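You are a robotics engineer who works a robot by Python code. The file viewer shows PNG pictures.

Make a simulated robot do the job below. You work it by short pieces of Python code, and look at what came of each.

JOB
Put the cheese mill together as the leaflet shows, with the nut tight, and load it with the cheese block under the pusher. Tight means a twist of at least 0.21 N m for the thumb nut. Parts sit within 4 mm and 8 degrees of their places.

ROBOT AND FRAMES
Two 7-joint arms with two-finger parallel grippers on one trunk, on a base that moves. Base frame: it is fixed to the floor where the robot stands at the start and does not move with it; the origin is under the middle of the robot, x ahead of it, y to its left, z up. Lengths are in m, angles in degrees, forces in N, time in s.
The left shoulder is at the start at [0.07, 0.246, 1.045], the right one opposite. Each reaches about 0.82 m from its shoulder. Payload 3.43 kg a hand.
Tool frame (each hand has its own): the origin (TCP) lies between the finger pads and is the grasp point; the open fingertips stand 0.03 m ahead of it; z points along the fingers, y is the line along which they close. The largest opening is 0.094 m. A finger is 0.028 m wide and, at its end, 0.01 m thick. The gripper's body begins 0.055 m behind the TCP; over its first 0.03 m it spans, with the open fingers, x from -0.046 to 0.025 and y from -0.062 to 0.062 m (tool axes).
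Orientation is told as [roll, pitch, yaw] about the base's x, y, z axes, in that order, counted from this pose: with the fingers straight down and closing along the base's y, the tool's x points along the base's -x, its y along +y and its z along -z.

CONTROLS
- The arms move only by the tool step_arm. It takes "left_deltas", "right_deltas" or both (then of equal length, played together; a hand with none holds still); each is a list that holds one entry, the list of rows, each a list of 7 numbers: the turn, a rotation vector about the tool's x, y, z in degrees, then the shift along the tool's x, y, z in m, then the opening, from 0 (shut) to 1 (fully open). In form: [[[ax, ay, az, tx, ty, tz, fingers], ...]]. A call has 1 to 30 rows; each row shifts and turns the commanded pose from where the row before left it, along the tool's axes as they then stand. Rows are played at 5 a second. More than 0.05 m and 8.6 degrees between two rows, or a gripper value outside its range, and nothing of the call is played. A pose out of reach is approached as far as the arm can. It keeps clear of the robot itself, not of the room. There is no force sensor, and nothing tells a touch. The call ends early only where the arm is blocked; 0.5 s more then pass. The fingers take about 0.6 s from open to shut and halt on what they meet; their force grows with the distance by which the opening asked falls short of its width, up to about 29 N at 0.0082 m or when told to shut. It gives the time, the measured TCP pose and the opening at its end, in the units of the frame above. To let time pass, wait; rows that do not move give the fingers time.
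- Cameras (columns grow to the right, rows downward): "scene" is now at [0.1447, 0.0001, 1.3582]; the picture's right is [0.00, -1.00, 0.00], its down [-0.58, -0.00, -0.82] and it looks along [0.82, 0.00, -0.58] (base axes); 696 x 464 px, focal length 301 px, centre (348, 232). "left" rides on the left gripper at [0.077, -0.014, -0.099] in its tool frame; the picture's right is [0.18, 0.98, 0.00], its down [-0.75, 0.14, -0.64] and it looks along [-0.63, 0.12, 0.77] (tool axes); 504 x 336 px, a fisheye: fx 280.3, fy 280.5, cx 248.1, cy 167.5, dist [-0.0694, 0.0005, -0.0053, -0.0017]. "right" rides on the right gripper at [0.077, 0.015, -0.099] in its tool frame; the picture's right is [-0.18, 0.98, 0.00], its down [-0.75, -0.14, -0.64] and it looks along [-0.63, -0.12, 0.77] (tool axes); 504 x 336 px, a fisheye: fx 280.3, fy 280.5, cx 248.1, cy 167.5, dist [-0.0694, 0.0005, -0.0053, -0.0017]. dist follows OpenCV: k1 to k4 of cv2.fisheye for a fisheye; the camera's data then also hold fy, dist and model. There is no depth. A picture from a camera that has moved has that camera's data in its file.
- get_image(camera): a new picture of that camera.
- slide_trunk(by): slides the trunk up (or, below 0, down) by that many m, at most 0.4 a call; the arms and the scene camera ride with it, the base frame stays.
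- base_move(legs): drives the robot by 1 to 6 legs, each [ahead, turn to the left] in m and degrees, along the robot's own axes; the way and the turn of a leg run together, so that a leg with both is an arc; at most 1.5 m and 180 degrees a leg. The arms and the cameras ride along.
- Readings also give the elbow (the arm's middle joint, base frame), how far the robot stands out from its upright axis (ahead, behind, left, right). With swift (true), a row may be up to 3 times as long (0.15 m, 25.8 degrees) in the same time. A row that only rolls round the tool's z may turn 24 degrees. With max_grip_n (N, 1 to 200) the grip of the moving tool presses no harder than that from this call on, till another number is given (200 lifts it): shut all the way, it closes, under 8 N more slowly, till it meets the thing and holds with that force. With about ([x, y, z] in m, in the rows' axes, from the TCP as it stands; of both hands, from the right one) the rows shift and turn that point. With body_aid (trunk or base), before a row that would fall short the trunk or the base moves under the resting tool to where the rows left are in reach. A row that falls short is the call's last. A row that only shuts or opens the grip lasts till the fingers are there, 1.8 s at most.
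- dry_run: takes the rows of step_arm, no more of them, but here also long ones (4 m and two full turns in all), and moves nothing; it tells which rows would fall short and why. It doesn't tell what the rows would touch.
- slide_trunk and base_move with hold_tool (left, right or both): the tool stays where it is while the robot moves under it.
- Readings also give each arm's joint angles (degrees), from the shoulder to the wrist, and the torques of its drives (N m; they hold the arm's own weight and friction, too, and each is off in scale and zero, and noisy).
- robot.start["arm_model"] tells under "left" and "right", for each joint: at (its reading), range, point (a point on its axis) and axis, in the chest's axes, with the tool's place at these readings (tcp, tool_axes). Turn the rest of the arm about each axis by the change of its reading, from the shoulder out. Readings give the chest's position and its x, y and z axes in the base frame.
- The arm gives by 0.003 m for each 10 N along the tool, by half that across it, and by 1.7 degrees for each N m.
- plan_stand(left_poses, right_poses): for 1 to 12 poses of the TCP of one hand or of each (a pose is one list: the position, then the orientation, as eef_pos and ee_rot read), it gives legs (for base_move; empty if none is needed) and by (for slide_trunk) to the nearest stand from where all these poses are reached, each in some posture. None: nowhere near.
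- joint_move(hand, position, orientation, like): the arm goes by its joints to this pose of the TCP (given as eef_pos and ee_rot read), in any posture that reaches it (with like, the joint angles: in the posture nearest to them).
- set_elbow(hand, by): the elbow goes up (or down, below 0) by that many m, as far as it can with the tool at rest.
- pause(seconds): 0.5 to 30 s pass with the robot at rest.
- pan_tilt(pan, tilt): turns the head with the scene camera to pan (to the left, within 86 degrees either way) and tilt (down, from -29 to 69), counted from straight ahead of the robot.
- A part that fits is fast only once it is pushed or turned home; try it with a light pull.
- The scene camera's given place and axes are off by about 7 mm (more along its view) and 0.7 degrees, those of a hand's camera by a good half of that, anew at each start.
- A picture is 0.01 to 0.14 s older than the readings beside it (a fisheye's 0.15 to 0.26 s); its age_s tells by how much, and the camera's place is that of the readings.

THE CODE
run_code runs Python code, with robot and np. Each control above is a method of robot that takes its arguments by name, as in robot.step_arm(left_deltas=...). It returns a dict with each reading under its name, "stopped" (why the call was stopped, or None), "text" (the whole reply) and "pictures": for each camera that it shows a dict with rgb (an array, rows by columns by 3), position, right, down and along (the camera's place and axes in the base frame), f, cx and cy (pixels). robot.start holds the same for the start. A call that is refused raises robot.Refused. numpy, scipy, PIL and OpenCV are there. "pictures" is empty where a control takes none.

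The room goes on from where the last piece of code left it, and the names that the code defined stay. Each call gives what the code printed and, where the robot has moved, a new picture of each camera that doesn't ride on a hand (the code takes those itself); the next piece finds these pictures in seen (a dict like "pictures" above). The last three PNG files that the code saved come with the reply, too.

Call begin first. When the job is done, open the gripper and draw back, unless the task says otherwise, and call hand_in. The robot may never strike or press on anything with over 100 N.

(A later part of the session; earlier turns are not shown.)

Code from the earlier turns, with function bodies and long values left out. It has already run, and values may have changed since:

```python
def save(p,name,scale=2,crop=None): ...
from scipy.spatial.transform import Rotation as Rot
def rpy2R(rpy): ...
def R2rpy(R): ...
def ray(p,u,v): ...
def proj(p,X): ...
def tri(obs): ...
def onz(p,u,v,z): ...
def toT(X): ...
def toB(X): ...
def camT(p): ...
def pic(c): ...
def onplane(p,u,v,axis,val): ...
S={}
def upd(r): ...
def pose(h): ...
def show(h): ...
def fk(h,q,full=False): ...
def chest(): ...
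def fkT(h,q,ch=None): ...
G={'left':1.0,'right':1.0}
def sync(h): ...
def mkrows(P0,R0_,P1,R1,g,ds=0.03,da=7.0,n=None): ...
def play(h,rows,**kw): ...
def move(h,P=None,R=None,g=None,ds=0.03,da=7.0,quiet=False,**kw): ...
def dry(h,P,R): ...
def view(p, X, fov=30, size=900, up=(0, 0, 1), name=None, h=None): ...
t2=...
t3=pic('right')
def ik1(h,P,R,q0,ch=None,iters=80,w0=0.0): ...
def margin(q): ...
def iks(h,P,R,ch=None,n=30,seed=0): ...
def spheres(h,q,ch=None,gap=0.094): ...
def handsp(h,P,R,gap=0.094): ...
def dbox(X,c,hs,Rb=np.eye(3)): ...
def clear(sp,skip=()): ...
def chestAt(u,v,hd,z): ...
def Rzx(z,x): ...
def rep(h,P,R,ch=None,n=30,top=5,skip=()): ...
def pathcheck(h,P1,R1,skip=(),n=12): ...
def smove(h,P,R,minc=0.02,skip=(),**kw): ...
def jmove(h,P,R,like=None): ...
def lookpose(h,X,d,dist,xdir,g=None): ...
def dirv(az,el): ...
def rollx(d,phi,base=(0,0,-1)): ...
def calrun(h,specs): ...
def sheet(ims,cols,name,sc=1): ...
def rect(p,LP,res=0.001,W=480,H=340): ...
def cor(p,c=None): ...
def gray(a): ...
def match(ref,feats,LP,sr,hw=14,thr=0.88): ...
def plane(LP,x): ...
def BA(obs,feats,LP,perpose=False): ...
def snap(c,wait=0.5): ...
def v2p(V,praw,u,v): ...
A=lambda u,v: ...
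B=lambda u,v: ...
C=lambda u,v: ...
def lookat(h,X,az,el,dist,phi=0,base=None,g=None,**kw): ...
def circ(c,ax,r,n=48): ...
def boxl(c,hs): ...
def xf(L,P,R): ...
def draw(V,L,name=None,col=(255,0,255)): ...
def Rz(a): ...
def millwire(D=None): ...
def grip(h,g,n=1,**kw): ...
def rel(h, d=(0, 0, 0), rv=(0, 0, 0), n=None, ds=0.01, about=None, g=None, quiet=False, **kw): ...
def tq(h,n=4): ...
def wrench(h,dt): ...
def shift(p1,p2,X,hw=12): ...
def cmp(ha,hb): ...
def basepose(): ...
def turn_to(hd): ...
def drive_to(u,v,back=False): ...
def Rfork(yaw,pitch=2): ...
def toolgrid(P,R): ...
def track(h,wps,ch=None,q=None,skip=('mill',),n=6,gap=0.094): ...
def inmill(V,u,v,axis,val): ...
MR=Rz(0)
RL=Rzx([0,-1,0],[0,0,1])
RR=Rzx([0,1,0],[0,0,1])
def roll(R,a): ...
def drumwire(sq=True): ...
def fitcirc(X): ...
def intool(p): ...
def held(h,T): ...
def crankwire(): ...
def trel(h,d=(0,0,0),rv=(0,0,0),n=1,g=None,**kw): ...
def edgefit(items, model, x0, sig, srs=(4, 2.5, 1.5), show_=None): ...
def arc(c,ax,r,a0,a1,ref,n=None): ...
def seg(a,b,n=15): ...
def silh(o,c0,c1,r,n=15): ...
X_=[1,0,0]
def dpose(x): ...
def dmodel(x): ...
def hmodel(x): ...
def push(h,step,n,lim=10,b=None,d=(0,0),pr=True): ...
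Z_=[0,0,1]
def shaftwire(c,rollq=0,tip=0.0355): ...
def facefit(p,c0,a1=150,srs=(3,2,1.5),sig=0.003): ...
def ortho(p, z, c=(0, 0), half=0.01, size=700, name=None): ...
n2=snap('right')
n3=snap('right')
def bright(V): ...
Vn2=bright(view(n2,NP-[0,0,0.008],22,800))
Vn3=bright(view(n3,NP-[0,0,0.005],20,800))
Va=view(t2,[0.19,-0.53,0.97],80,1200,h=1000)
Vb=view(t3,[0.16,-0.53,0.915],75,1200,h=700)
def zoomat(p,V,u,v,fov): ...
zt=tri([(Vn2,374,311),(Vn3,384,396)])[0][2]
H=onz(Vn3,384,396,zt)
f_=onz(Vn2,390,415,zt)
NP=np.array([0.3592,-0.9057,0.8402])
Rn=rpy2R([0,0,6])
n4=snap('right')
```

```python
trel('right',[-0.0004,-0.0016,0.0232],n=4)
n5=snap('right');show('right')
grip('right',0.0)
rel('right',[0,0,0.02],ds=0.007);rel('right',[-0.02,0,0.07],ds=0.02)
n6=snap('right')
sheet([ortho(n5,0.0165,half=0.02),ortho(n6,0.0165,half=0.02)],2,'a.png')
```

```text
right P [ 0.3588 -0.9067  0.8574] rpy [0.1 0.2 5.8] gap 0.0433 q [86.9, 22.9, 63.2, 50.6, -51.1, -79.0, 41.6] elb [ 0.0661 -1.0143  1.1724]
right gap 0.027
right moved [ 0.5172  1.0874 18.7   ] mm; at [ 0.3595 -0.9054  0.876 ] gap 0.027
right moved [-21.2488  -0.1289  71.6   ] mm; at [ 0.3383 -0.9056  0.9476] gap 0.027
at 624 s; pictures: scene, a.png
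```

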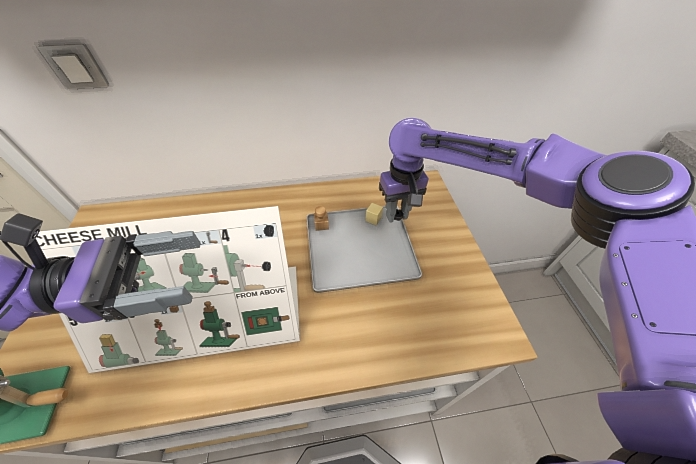

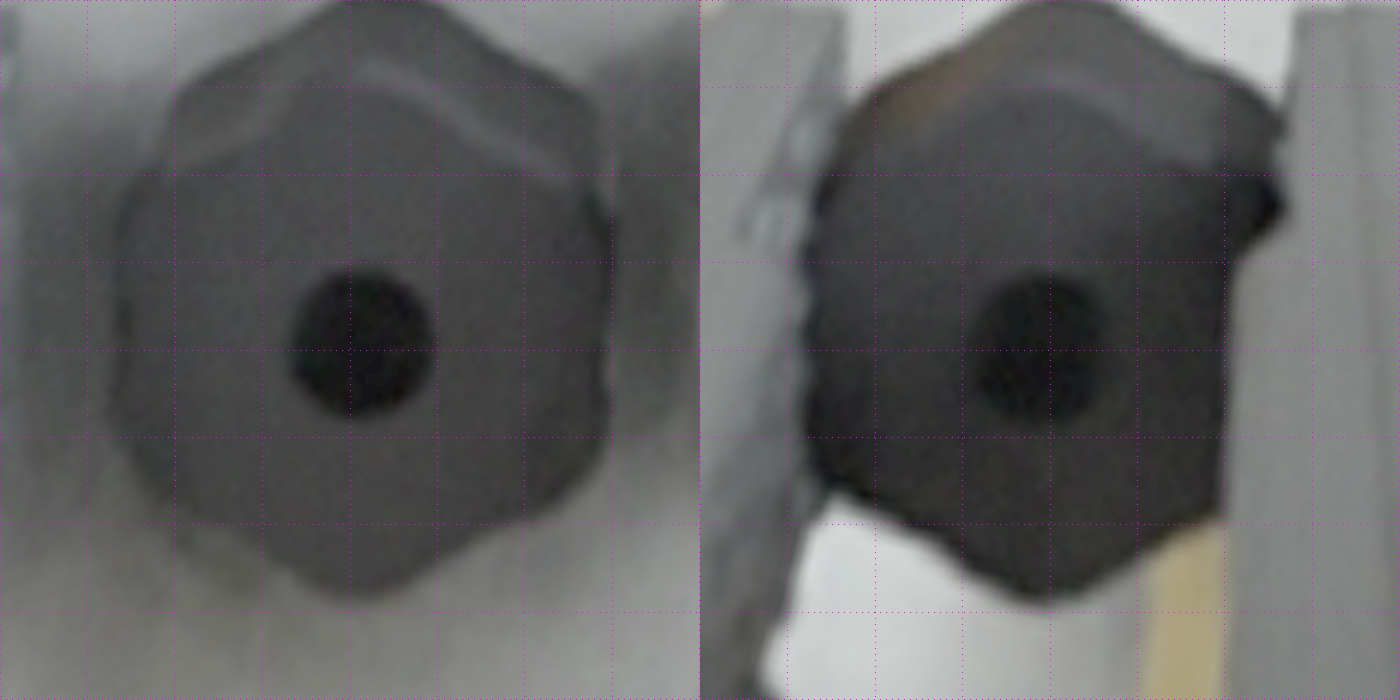

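```python
smove('right',[0.23,-0.90,1.09],rpy2R([0,-15,30]))
smove('right',[0.18,-0.89,1.13],Rzx([0.2,0.8,-0.4],[-0.6,0.3,0.6]))
smove('right',[0.12,-0.84,1.14],RR)
upd(robot.base_move(legs=[[-0.40,0]]))
drive_to(-0.68,-0.106);turn_to(0);drive_to(-0.335,-0.106);turn_to(0)
upd(robot.pan_tilt(pan=0,tilt=60));print(basepose(),chest()[0]);show('left');show('right')
MP=np.array([0.0765,-0.1045,0.9433])
smove('left',MP+[0,0.15,0],RL)
smove('right',MP+[-0.012,-0.19,0.10],RR)
smove('right',MP+[0,-0.16,0.0],RR,minc=0.006)
o1=snap('left');o2=snap('right');s=snap('scene',0)
W=xf(millwire(),MP,MR)
sheet([draw(view(o1,MP+[0,0.05,0],35,700),W)['rgb'],draw(view(o2,MP+[0,-0.05,0],35,700),W)['rgb']],2,'a.png')
view(s,MP+[0,-0.02,0],24,900,h=600,name='s.png');
```

```text
path {'leaf': 0.191, 'table': 0.11, 'wall': 0.244, 'shelf': 0.12, 'mill': 0.703, 'door': 0.974, 'strut': 0.275, 'crank': 0.652} margin 33 [121.  58.  67. 111. -54. -88.  45.]
right at [ 0.2311 -0.9006  1.0871] err [ 0.0011 -0.0006 -0.0029] [-0.3 -0.1  0.4] gap 0.027 q [119.6, 58.5, 67.6, 110.7, -54.4, -88.0, 45.4]
path {'leaf': 0.214, 'table': 0.239, 'wall': 0.352, 'shelf': 0.12, 'mill': 0.712, 'door': 1.024, 'strut': 0.305, 'crank': 0.657} margin 26 [116.  85.  65. 118. -18. -57.  83.]
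right at [ 0.178  -0.8907  1.1318] err [-0.002  -0.0007  0.0018] [ 0.2 -0.1  0.1] gap 0.027 q [117.3, 85.7, 64.3, 118.7, -17.6, -57.2, 83.1]
path {'leaf': 0.206, 'table': 0.261, 'wall': 0.399, 'shelf': 0.209, 'mill': 0.666, 'door': 1.023, 'strut': 0.282, 'crank': 0.609} margin 21 [109.  85.  60. 123.  20. -61.  93.]
right at [ 0.1227 -0.8396  1.1385] err [ 0.0027  0.0004 -0.0015] [-0.3 -0.1 -0.3] gap 0.027 q [110.3, 84.3, 58.5, 122.9, 19.9, -60.7, 93.0]
base [-0.693 -0.107 91.   ]
base [-0.334 -0.099  0.8  ]
(np.float64(-0.3332811050305771), np.float64(-0.10326918722250826), 0.09999999999999432) [-0.3341 -0.1005  1.1988]
left P [0.0596 0.0742 1.1401] rpy [-122.3   89.8  -31.9] gap 0.0754 q [154.1, 81.0, 12.2, 123.5, 28.4, -64.2, 87.4] elb [-0.2193  0.4305  1.2348]
right P [ 0.0696 -0.2593  1.1393] rpy [ 13.9  89.6 -76.3] gap 0.027 q [110.5, 84.2, 58.5, 122.9, 19.9, -60.6, 93.1] elb [-0.2076 -0.6324  1.2035]
path {'leaf': 0.225, 'table': 0.116, 'wall': 0.489, 'shelf': 0.339, 'mill': 0.073, 'door': 0.44, 'strut': 0.327, 'crank': 0.164} margin 21 [ 99.  55.  33. 103.  53. -72.  49.]
left at [0.0766 0.0443 0.9436] err [ 0.0001 -0.0012  0.0003] [-0.1 -0.2  0. ] gap 0.0754 q [98.7, 55.3, 32.7, 103.1, 53.0, -72.0, 48.9]
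path {'leaf': 0.073, 'table': 0.164, 'wall': 0.496, 'shelf': 0.286, 'mill': 0.105, 'door': 0.6, 'strut': 0.095, 'crank': 0.083} margin 21 [101.  82.  52. 115.  25. -70.  79.]
right at [ 0.0632 -0.2955  1.0437] err [-0.0013 -0.001   0.0004] [-0.  -0.   0.2] gap 0.027 q [101.6, 82.4, 50.8, 114.9, 24.7, -69.7, 79.0]
path {'leaf': 0.013, 'table': 0.064, 'wall': 0.489, 'shelf': 0.344, 'mill': 0.083, 'door': 0.593, 'strut': 0.084, 'crank': 0.009} margin 30 [ 86.  66.  51. 102.  37. -70.  59.]
right at [ 0.077  -0.2641  0.9436] err [0.0005 0.0004 0.0003] [ 0.2 -0.1  0.1] gap 0.027 q [86.4, 65.1, 49.8, 102.2, 38.0, -70.1, 58.5]
at 659 s; pictures: scene, a.png, s.png
```

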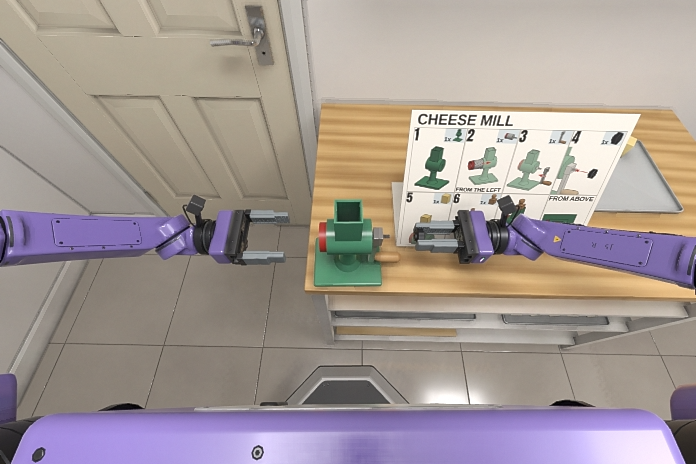

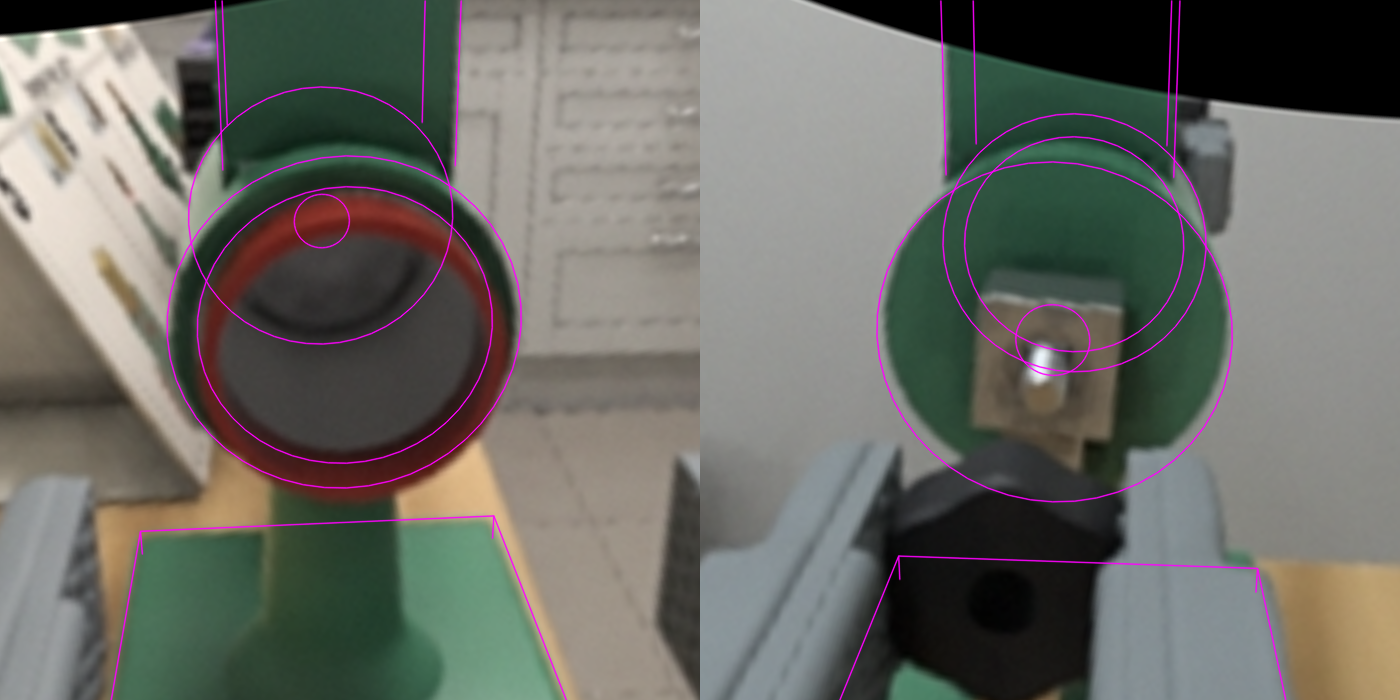

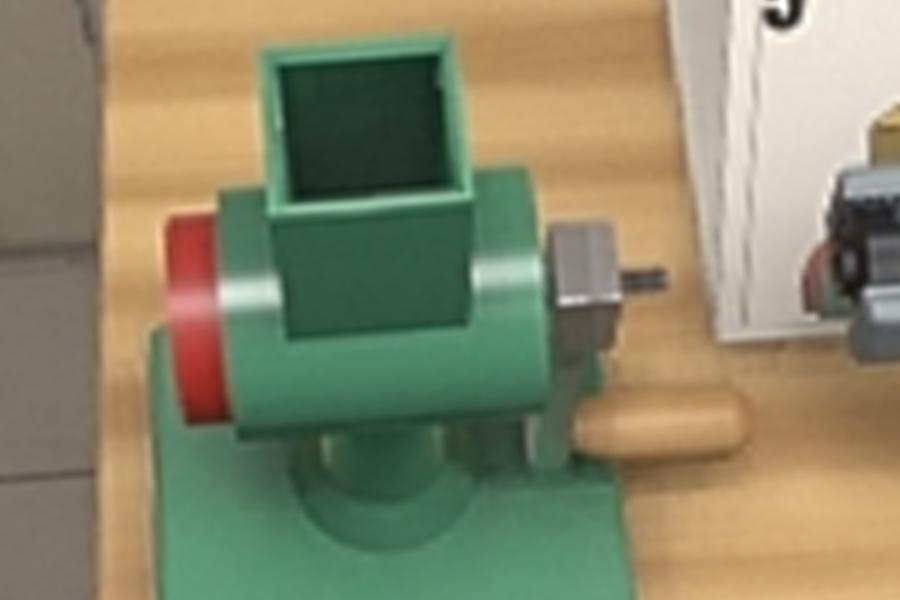

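```python
def rimfit(p,c0):
    T=intool(p)
    def m(x):
        c=np.array(x[:3]);return [(0,arc(c,Z_,0.035,50,100,X_)),(0,arc(c,Z_,0.035,-100,-50,X_))]+[(0,seg(c+[0.035,k*0.024,0.016],c+[0.052,k*0.024,0.016])) for k in(-1,1)]
    x=edgefit([T],m,c0,[0.003]*3,srs=(4,2,1.5));return x,[l for _,l in m(x)]
x,L=rimfit(o1,[0,0,0.109])
trel('left',[x[0]-0.0003,x[1]+0.0002,x[2]-0.045],n=7)
o3=snap('left');x,L=rimfit(o3,[0,0,0.045])
trel('left',[x[0]-0.0003,x[1]+0.0002,x[2]-0.0345],n=3)
bl=tq('left',3);show('left')
grip('left',0.0)
print(wrench('left',tq('left',2)-bl))
x,L=facefit(o2,[0,0,0.118],a1=115)
trel('right',[x[0]-0.02,x[1],x[2]-0.089],n=6)
o4=snap('right');x,L=facefit(o4,[0.02,0,0.089],a1=115)
s=snap('scene',0)
sheet([draw(view(intool(o4),[0.02,0,0.07],28,700,up=(1,0,0)),L+shaftwire(x,tip=0.037))['rgb'],ortho(o4,x[2]-0.037,c=(0.02,0))],2,'a.png')
view(s,MP+[0,-0.02,0],24,900,h=600,name='s.png');
```

```text
n 51 mad px 0.25 x [-0.0003  0.001   0.1123]
n 52 mad px 0.29 x [ 0.0009 -0.0009  0.044 ]
left P [ 0.0763 -0.0321  0.9437] rpy [-115.2   89.8  -25.3] gap 0.0754 q [93.8, 47.0, 39.5, 105.4, 58.1, -61.3, 39.9] elb [-0.0543  0.344   1.188 ]
left gap 0.0575
[-1.9133  0.2687 -0.1341  0.0479  0.0155  0.0369]
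n 30 mad px 0.09 x [ 0.0013 -0.0014  0.1198]
n 29 mad px 0.07 x [ 0.0206 -0.0005  0.0888]
at 668 s; pictures: scene, a.png, s.png
```

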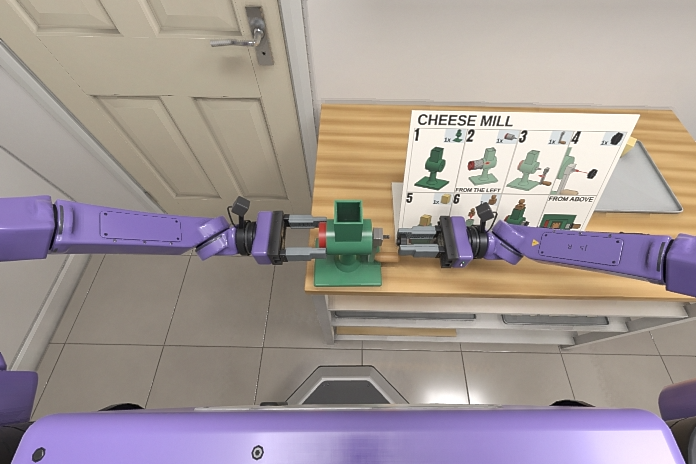

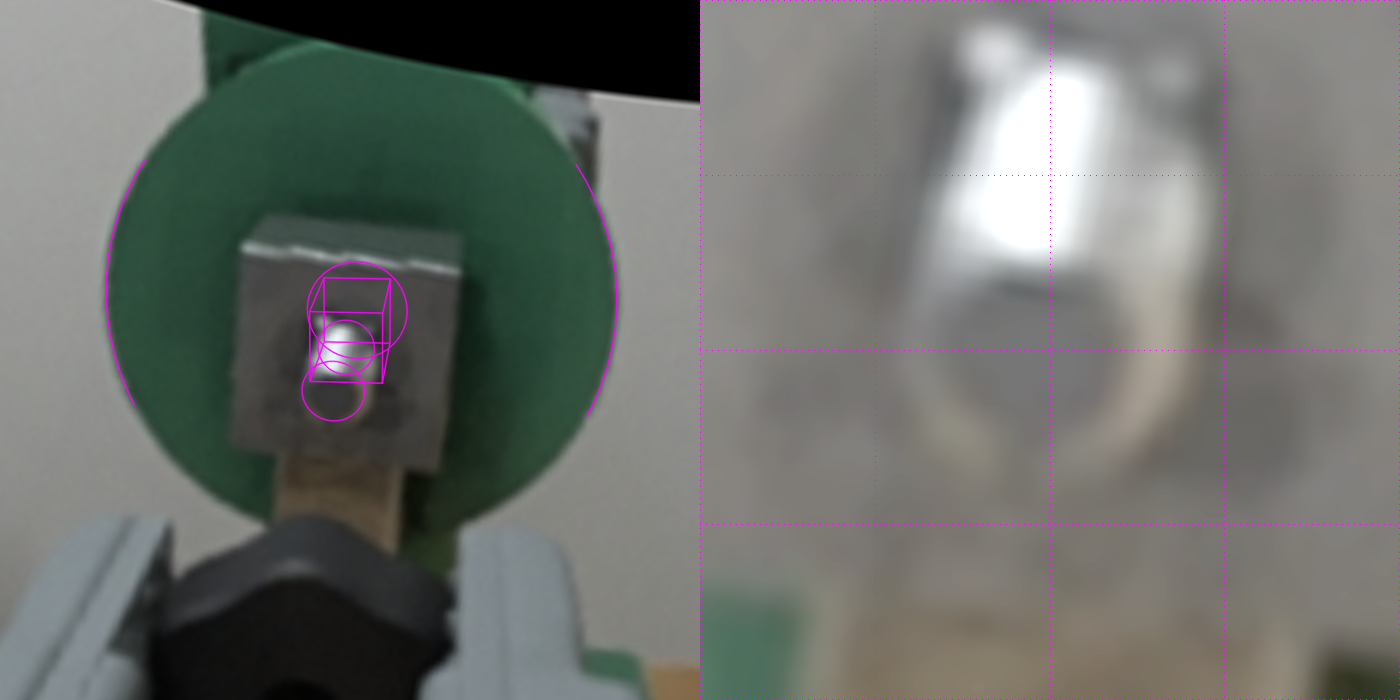

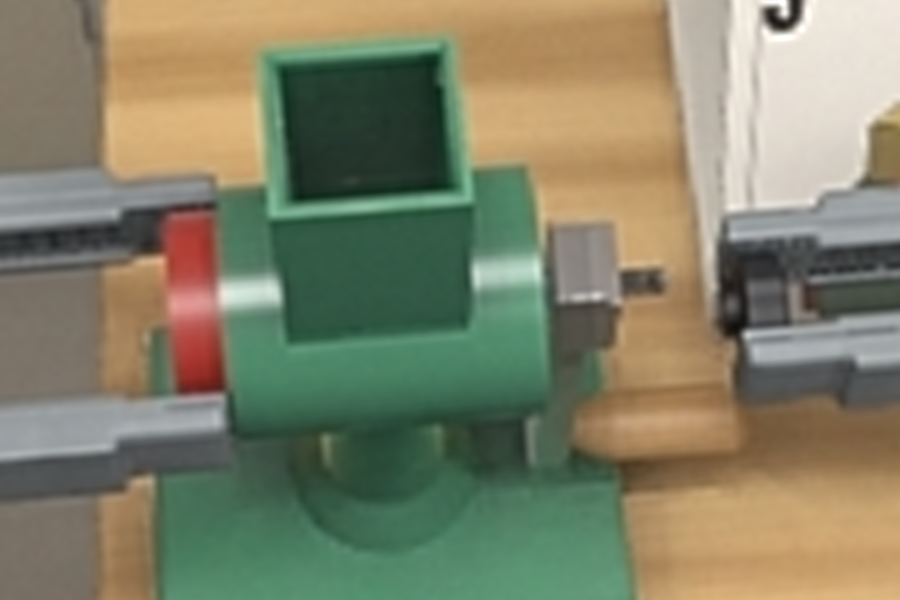

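```python
trel('right',[0.0199,-0.0001,0.0],n=4)
trel('right',[0,0,0.012],n=3)
o5=snap('right');x,L=facefit(o5,[0.0006,-0.0005,0.0768],a1=90)
br=tq('right',4)
k,ok=push('right',0.0015,14,b=br,lim=4)
o6=snap('right');x,L=facefit(o6,[0.0006,-0.0005,0.0768-0.0015*(k-1)],a1=80);s=snap('scene',0)
sheet([view(intool(o6),[0.0,0,0.03],35,700,up=(1,0,0))['rgb'],view(s,MP+[0,-0.06,0],13,700)['rgb']],2,'a.png')
```

```text
n 16 mad px 0.07 x [ 0.0005 -0.0003  0.0766]
0 F tool [-1.5  1.2  1.4] M [ 0.18  0.23 -0.03] P [ 0.0774 -0.2202  0.9435]
1 F tool [ 1.3 -0.8 -0.8] M [-0.12 -0.39 -0.01] P [ 0.077  -0.219   0.9447]
2 F tool [ 0.2 -0.   0. ] M [ 0.   -0.05 -0.01] P [ 0.0761 -0.2184  0.9445]
3 F tool [-0.5  1.2  1.5] M [ 0.27  0.13 -0.01] P [ 0.0759 -0.216   0.9449]
4 F tool [ 0.  -0.  -0.2] M [ 0.   -0.02 -0.01] P [ 0.0762 -0.2133  0.9433]
5 F tool [-0.3  0.3  0.8] M [ 0.08 -0.02 -0.01] P [ 0.0767 -0.2135  0.9436]
6 F tool [ 0.8 -0.6 -0.2] M [-0.06 -0.15  0.02] P [ 0.0767 -0.2116  0.945 ]
7 F tool [-0.1  0.2  0.3] M [ 0.08 -0.02 -0.01] P [ 0.0766 -0.2093  0.944 ]
8 F tool [-0.2  0.6  0.5] M [0.11 0.08 0.01] P [ 0.0759 -0.2091  0.9442]
9 F tool [ 1.9  0.4 -0.6] M [ 0.04 -0.05  0.03] P [ 0.0769 -0.2064  0.9445]
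10 F tool [ 3.6 -2.   0.5] M [-0.11 -0.24  0.04] P [ 0.0766 -0.2061  0.9447]
11 F tool [-0.2  0.9  4.4] M [0.15 0.1  0.01] P [ 0.0769 -0.2056  0.9444]
limit
n 12 mad px 0.07 x [ 0.0004 -0.0004  0.06  ]
at 686 s; pictures: scene, a.png
```

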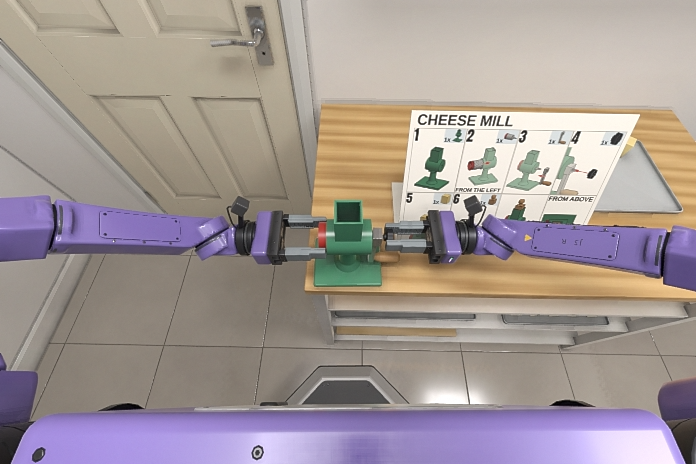

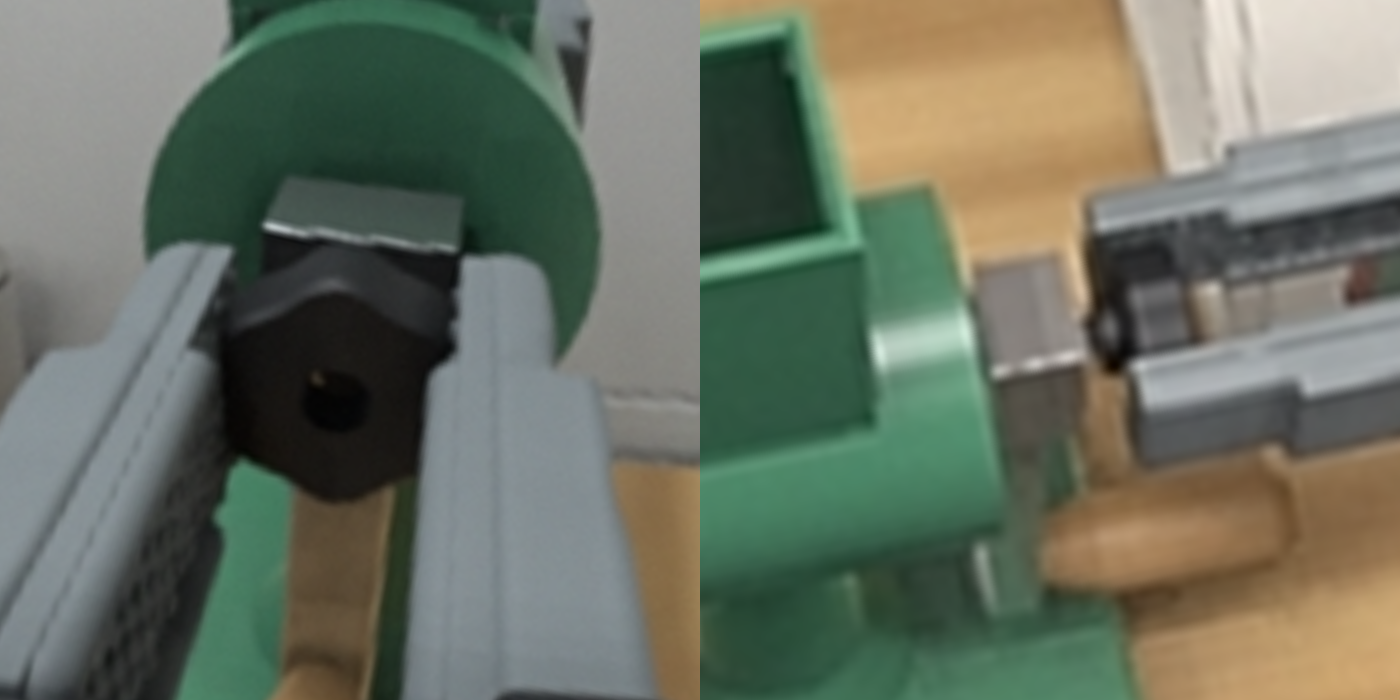

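```python
ROLL=0
def spin(a,dz=0,step=8,g=None):
    global ROLL
    n=int(np.ceil(abs(a)/step));r=trel('right',[0,0,dz],rv=[0,0,a],n=n,g=g);ROLL+=a;return r
def stat(tag=''):
    t=tq('right',2);tl=S['left_joint torques'];P,R=pose('right');w=wrench('right',t-br)
    rr_=Rot.from_matrix(RR.T@R).as_rotvec(degrees=True);rl=Rot.from_matrix(RL.T@pose('left')[1]).as_rotvec(degrees=True)
    print(tag,'roll cmd',ROLL,'meas',rr_.round(1),'P',P,'F',w[:3].round(1),'t7',t[6].round(3),'L t7',tl[6],'Lroll',rl[2].round(1),'gap',S['right_finger_gap'],'q',S['right_joint angles'])
print(robot.dry_run(right_deltas=[[[0,0,-20,0,0,0,0]]*6+[[0,0,20,0,0,0,0]]*9])['text'])
stat('start')
spin(-60);stat()
spin(-60);stat()
for i in range(3):
    spin(60,0.0004);stat()
s=snap('scene',0);view(s,MP+[0,-0.06,0],13,700,name='s.png');
```

```text
every row is in reach
start roll cmd 0 meas [0. 0. 0.] P [ 0.0773 -0.2051  0.9439] F [0.6 4.1 0. ] t7 -0.08 L t7 -0.01 Lroll 0.2 gap 0.027 q [83.1, 59.1, 53.7, 105.0, 39.2, -60.2, 52.2]
 roll cmd -60 meas [  0.    0.2 -60.2] P [ 0.0776 -0.2036  0.9447] F [-4.  -0.8 -0.4] t7 -0.15 L t7 0.07 Lroll 0.4 gap 0.0304 q [75.1, 61.3, 63.6, 104.9, 32.1, -58.7, -3.7]
 roll cmd -120 meas [  -0.1    0.  -120.4] P [ 0.0775 -0.2032  0.945 ] F [-3.7 -1.5  2.4] t7 -0.085 L t7 0.01 Lroll 0.3 gap 0.0304 q [65.6, 63.1, 75.2, 105.2, 24.3, -57.1, -58.7]
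 roll cmd -60 meas [  0.   -0.  -60.3] P [ 0.0773 -0.2032  0.945 ] F [-1.2  0.  -0.9] t7 -0.03 L t7 -0.05 Lroll 0.2 gap 0.0304 q [75.5, 61.9, 63.9, 105.8, 31.4, -57.7, -3.4]
 roll cmd 0 meas [-0.  -0.1 -0.2] P [ 0.0773 -0.2031  0.9449] F [ 1.2  0.3 -0.6] t7 -0.02 L t7 -0.08 Lroll 0.2 gap 0.0304 q [85.2, 58.7, 51.9, 105.7, 40.3, -59.8, 51.5]
 roll cmd 60 meas [ 0.2 -0.1 59.7] P [ 0.0775 -0.2029  0.9448] F [ 2.  0. -2.] t7 -0.035 L t7 -0.08 Lroll 0.2 gap 0.0304 q [91.1, 55.0, 43.4, 105.1, 48.1, -62.6, 107.1]
at 702 s; pictures: scene, s.png
```

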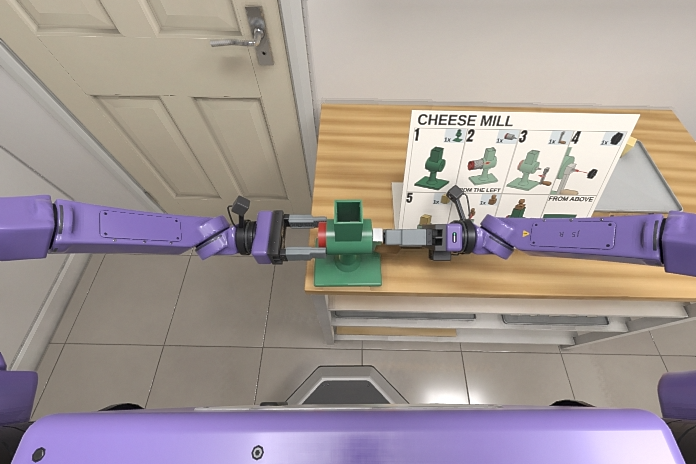

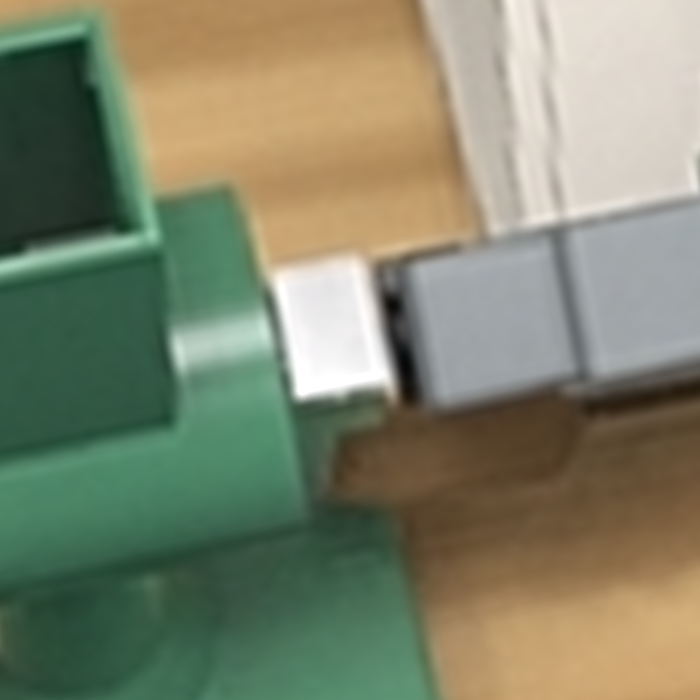

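```python
o7=snap('right');o8=snap('left')
sheet([bright(view(intool(o7),[0.0,0,0.03],45,800,up=(1,0,0)))['rgb'],view(intool(o8),[0.0,0,0.04],50,800,up=(1,0,0))['rgb']],2,'a.png')
print(S['left_finger_gap'])
view(s,MP+[0,-0.02,0],24,900,h=600,name='s.png');
```

```text
0.0571
at 704 s; pictures: scene, a.png, s.png
```

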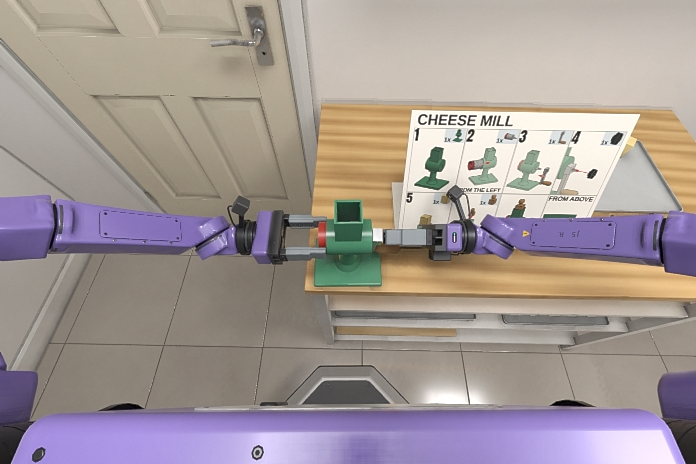

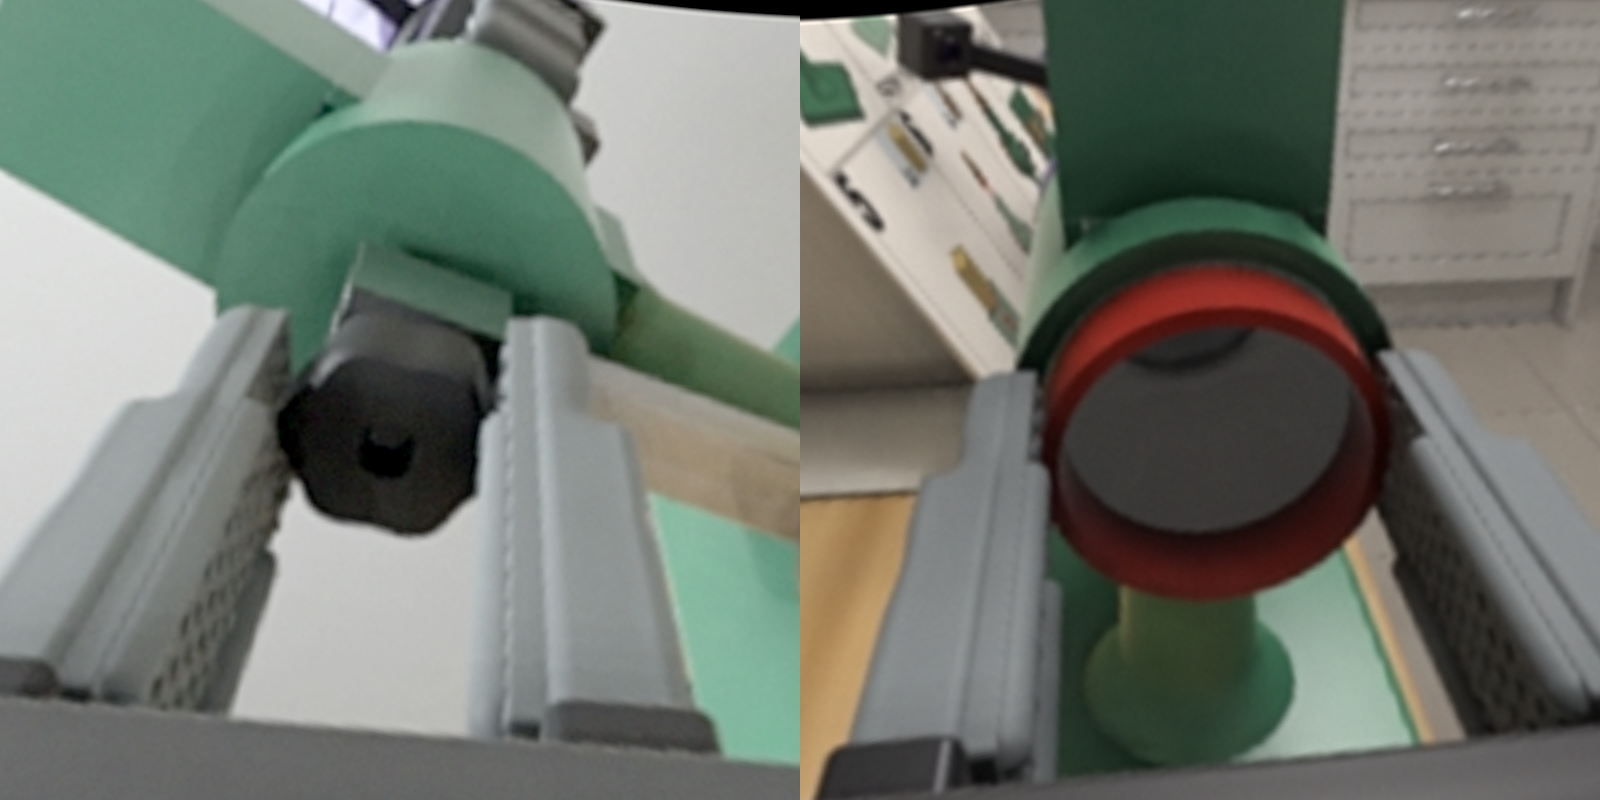

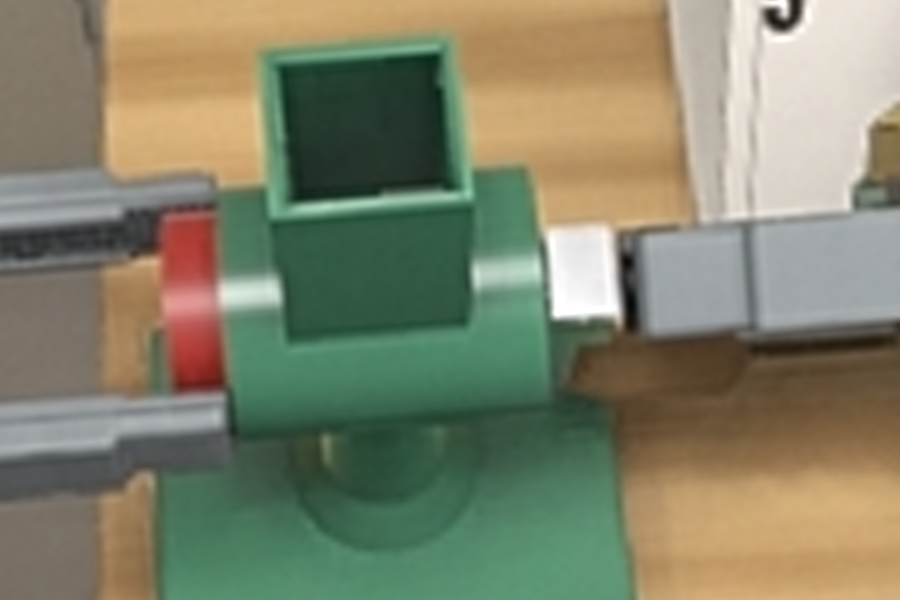

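```python
b1=tq('right',3);p1=pose('right')[0]
trel('right',[0,0,-0.003],n=2)
print('pull',wrench('right',tq('right',3)-b1),pose('right')[0]-p1)
trel('right',[0,0,0.003],n=2)
grip('right',0.47,n=3)
t_free={60:tq('right',4)[6]}
spin(-60,step=15);t_free[0]=tq('right',4)[6]
o9=snap('right');s=snap('scene',0);x,L=facefit(o9,[0.0004,-0.0004,0.058],a1=80)
print(t_free)
sheet([ortho(o9,0.0165,half=0.02),view(s,MP+[0,-0.06,0],13,700)['rgb']],2,'a.png')
```

```text
pull [-0.7988 -4.3695  0.9216  0.0321 -0.0071 -0.0166] [-0.0002 -0.001   0.0001]
right gap 0.0442
n 12 mad px 0.11 x [0.0004 0.     0.0585]
{60: np.float64(-0.0425), 0: np.float64(-0.035)}
at 715 s; pictures: scene, a.png
```

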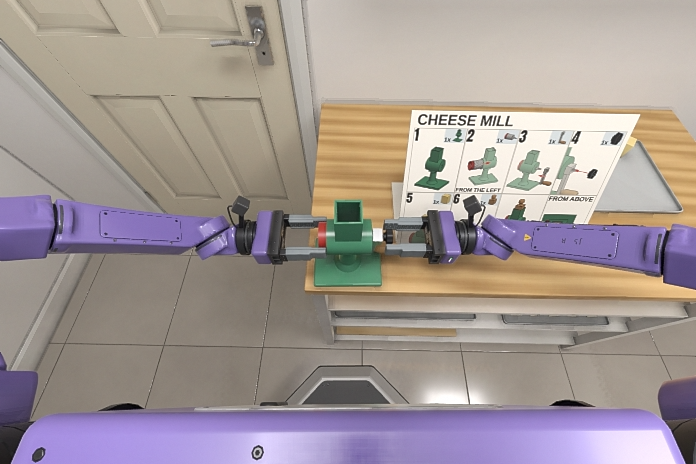

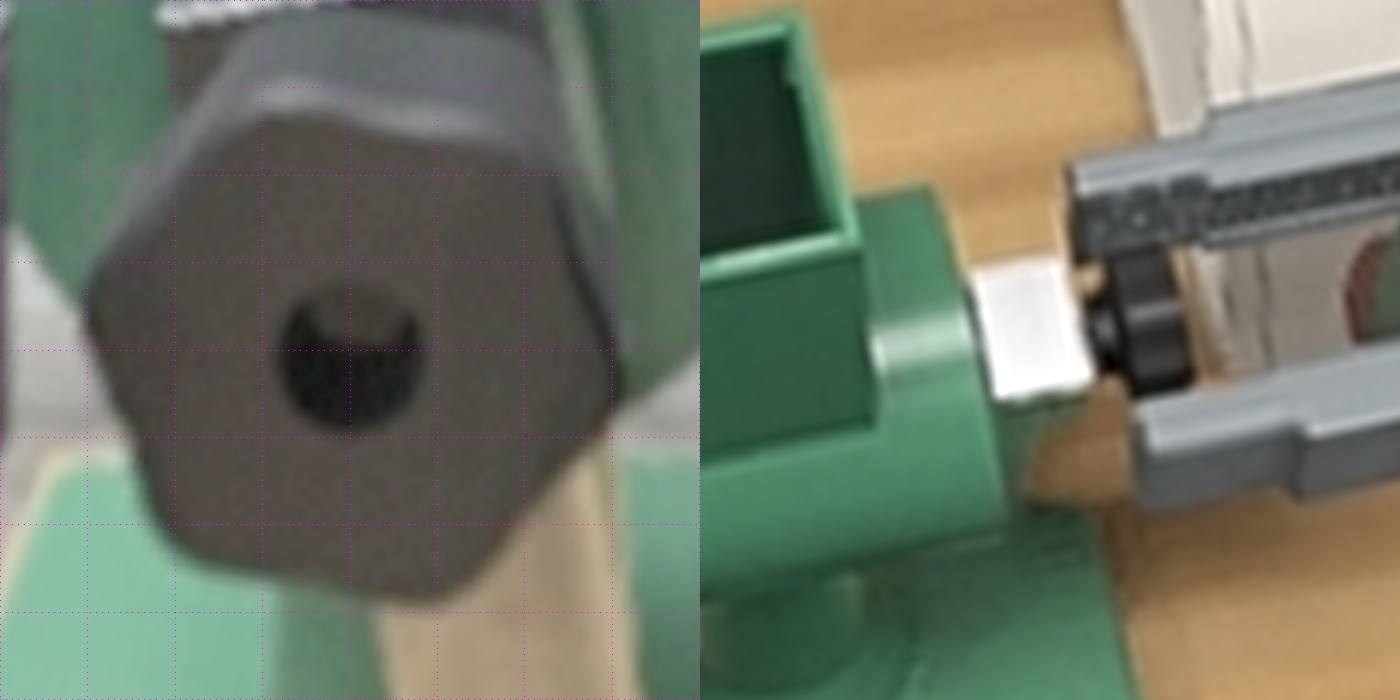

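```python
def t7(n=2):
    a=[];b=[]
    for _ in range(n): upd(robot.pause(seconds=0.5));a.append(S['right_joint torques'][6]);b.append(S['left_joint torques'][6])
    return np.mean(a),np.mean(b)
spin(-142.2,step=15);t_free[-142]=t7(4)
spin(60,step=15);t_free[-82]=t7(4);spin(-60,step=15)
print(t_free)
def stroke(dz=0.0007,sub=30,thr=0.17):
    grip('right',0.0,max_grip_n=16)
    out=[]
    for i in range(int(180/sub)):
        spin(sub,dz*sub/180);a,b=t7(2);out.append((round(a,2),round(b,2),S['right_finger_gap']))
        if a+0.05>thr or S['right_finger_gap']>0.0285: print(out,'STOP at',ROLL);return False
    print(out,'F',wrench('right',tq('right',1)-br)[:3].round(1));return True
ok=stroke()
grip('right',0.47,n=3)
o10=snap('right');s=snap('scene',0)
sheet([ortho(o10,0.0165,half=0.02),view(s,MP+[0,-0.06,0],13,700)['rgb']],2,'a.png')
```

```text
{60: np.float64(-0.0425), 0: np.float64(-0.035), -142: (np.float64(-0.01), np.float64(-0.065)), -82: (np.float64(-0.025), np.float64(-0.0425))}
right gap 0.0275
[(np.float64(0.02), np.float64(-0.08), 0.027), (np.float64(-0.02), np.float64(-0.06), 0.027), (np.float64(-0.02), np.float64(-0.07), 0.027), (np.float64(-0.03), np.float64(-0.06), 0.027), (np.float64(-0.04), np.float64(-0.04), 0.027), (np.float64(-0.05), np.float64(-0.08), 0.027)] F [ 1.9  0.2 -1.9]
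right gap 0.0441
at 742 s; pictures: scene, a.png
```

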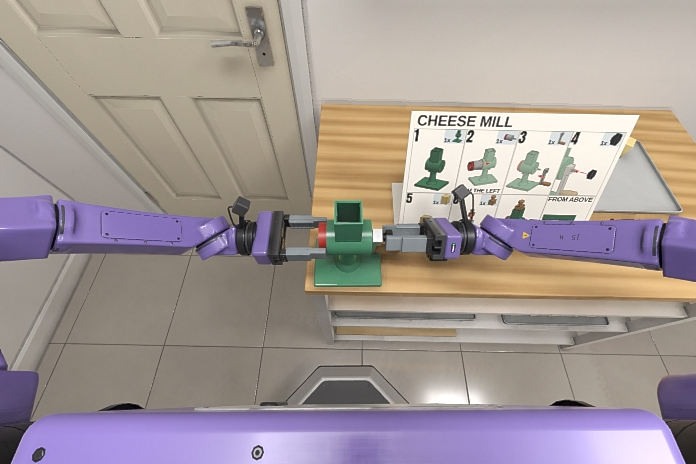

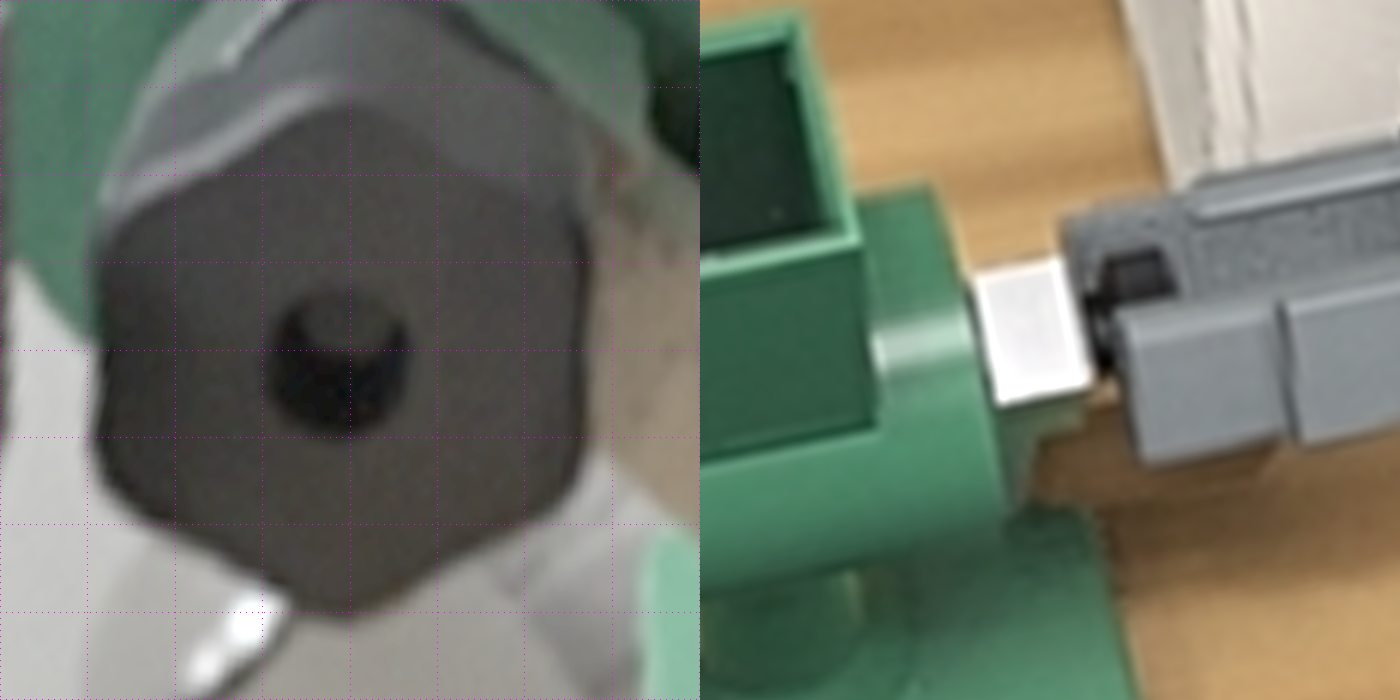

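```python
def nutdepth(p):
    return ortho(p,0.0165,half=0.008,size=480)
imgs=[nutdepth(o10)];sims=[view(s,MP+[0,-0.065,0],7,480)['rgb']]
def stroke(dz=0.0007,sub=30,thr=0.17,pre=0.0):
    b=tq('right',2)
    grip('right',0.0,max_grip_n=16)
    if pre: trel('right',[0,0,pre],n=2)
    out=[]
    for i in range(int(180/sub)):
        spin(sub,dz*sub/180);a,b_=t7(2);out.append((float(round(a,2)),float(round(b_,2)),S['right_finger_gap'],float(round(pose('right')[0][1],4))))
        if a+0.04>thr or S['right_finger_gap']>0.0285: print(out,'STOP at',ROLL);return False
    print(out,'F',wrench('right',tq('right',2)-br)[:3].round(1));return True
for k in range(2):
    spin(-180,step=15)
    ok=stroke(dz=0.0005,pre=0.002)
    if not ok:break
    trel('right',[0,0,-0.002],n=2)
    grip('right',0.47,n=3)
    p_=snap('right');s=snap('scene',0);imgs.append(nutdepth(p_));sims.append(view(s,MP+[0,-0.065,0],7,480)['rgb'])
sheet(imgs+sims,len(imgs),'a.png')
```

```text
right gap 0.0271
[(0.03, -0.08, 0.0272, -0.2018), (0.02, -0.07, 0.0272, -0.2017), (0.02, -0.07, 0.0272, -0.2014), (0.02, -0.08, 0.0272, -0.2013), (-0.03, -0.06, 0.0272, -0.2015), (-0.03, -0.07, 0.0272, -0.2015)] F [ 0.7  3.4 -2.6]
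right gap 0.0443
right gap 0.0274
[(0.0, -0.08, 0.0272, -0.2033), (0.0, -0.07, 0.0272, -0.2032), (-0.02, -0.08, 0.0272, -0.2031), (0.01, -0.08, 0.0272, -0.203), (-0.03, -0.06, 0.0272, -0.203), (-0.02, -0.08, 0.0272, -0.2028)] F [ 2.7  3.7 -2.6]
right gap 0.0443
at 788 s; pictures: scene, a.png
```

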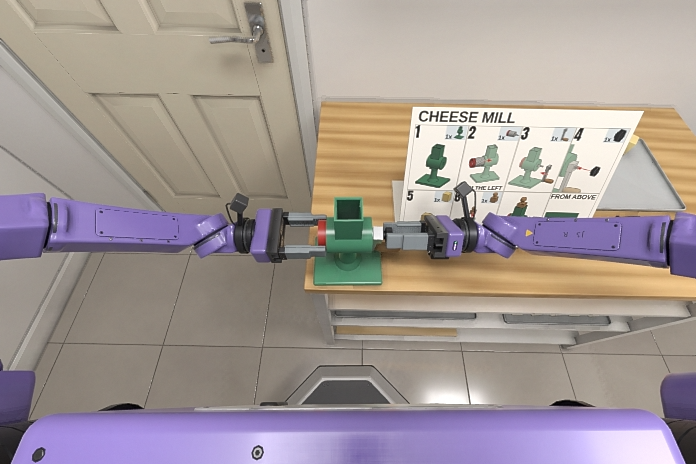

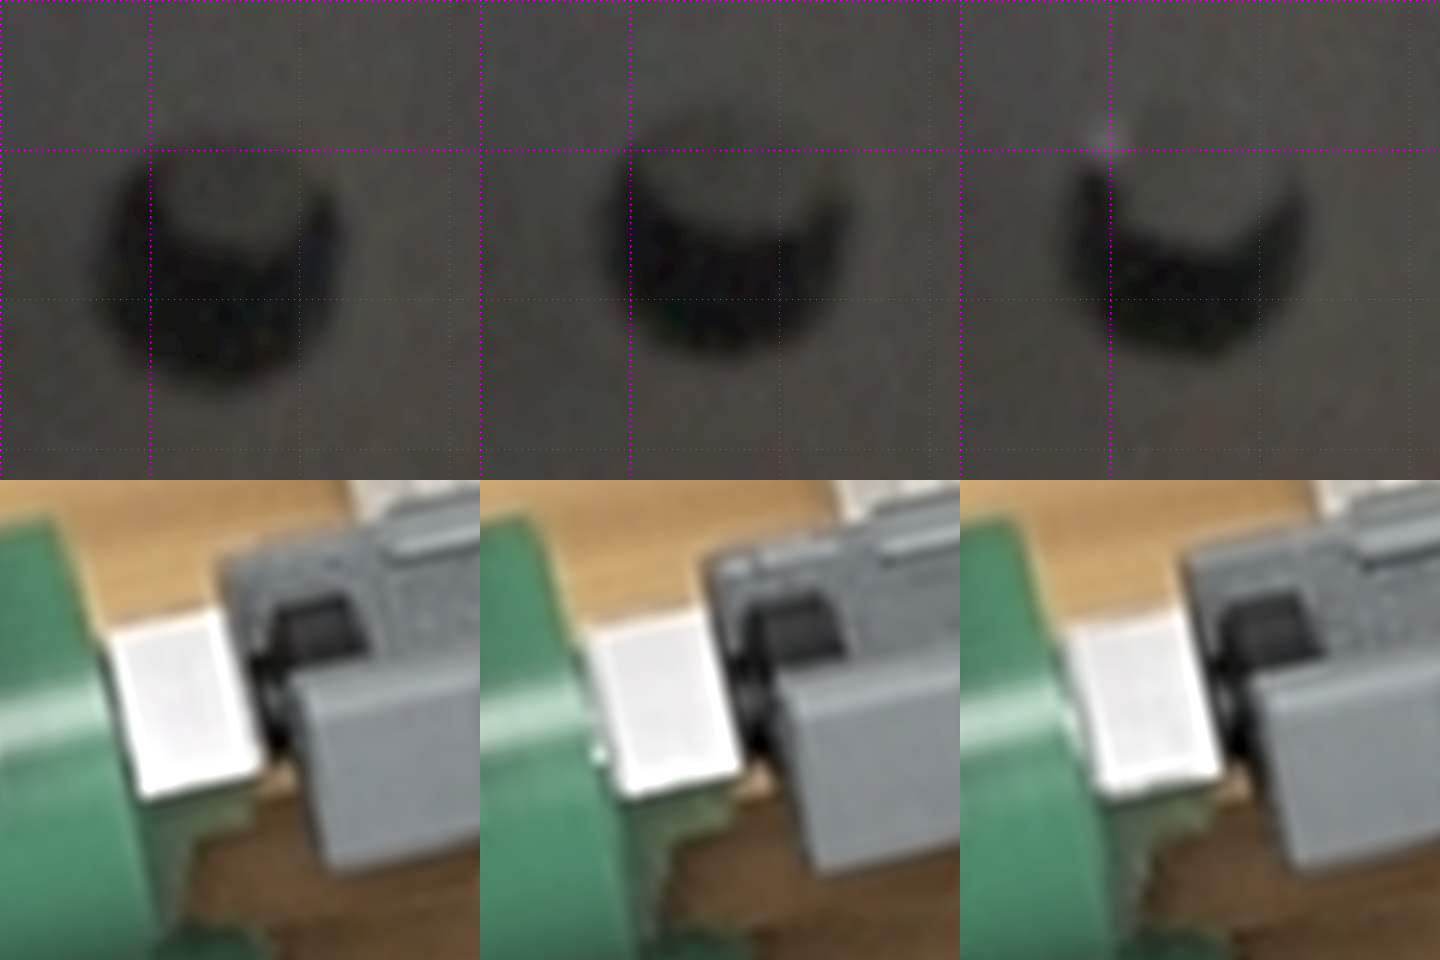

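```python
imgs=[];sims=[]
for k in range(3):
    spin(-180,step=15)
    ok=stroke(dz=0.0007,pre=0.001)
    if not ok:break
    trel('right',[0,0,-0.001],n=2)
    grip('right',0.47,n=3)
    p_=snap('right');s=snap('scene',0);imgs.append(nutdepth(p_));sims.append(view(s,MP+[0,-0.065,0],7,480)['rgb'])
if not ok:
    p_=snap('right');s=snap('scene',0);imgs.append(nutdepth(p_));sims.append(view(s,MP+[0,-0.065,0],7,480)['rgb'])
sheet(imgs+sims,len(imgs),'a.png');print(basepose())
```

```text
right gap 0.0272
[(0.01, -0.06, 0.0272, -0.2032), (0.0, -0.08, 0.0272, -0.2026), (0.0, -0.06, 0.0272, -0.2027), (0.01, -0.06, 0.0272, -0.2024), (-0.04, -0.06, 0.0272, -0.2023), (-0.02, -0.08, 0.0272, -0.2024)] F [-0.5  1.1 -3.8]
right gap 0.0441
right gap 0.0273
[(-0.03, -0.08, 0.0273, -0.203), (-0.01, -0.09, 0.0273, -0.2026), (-0.05, -0.09, 0.0273, -0.2029), (-0.01, -0.04, 0.0273, -0.2028), (-0.01, -0.1, 0.0273, -0.2028), (-0.02, -0.08, 0.0273, -0.2027)] F [-0.8  0.4 -2.9]
right gap 0.0443
right gap 0.0272
[(0.0, -0.08, 0.0273, -0.2025), (-0.0, -0.05, 0.0273, -0.2028), (-0.02, -0.06, 0.0273, -0.2027), (-0.02, -0.06, 0.0273, -0.2023), (-0.03, -0.08, 0.0273, -0.2025), (-0.07, -0.08, 0.0273, -0.2025)] F [2.5 0.5 1.8]
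right gap 0.0444
(np.float64(-0.33323080303591407), np.float64(-0.1031827597423129), 0.09999999999999432)
at 859 s; pictures: scene, a.png
```

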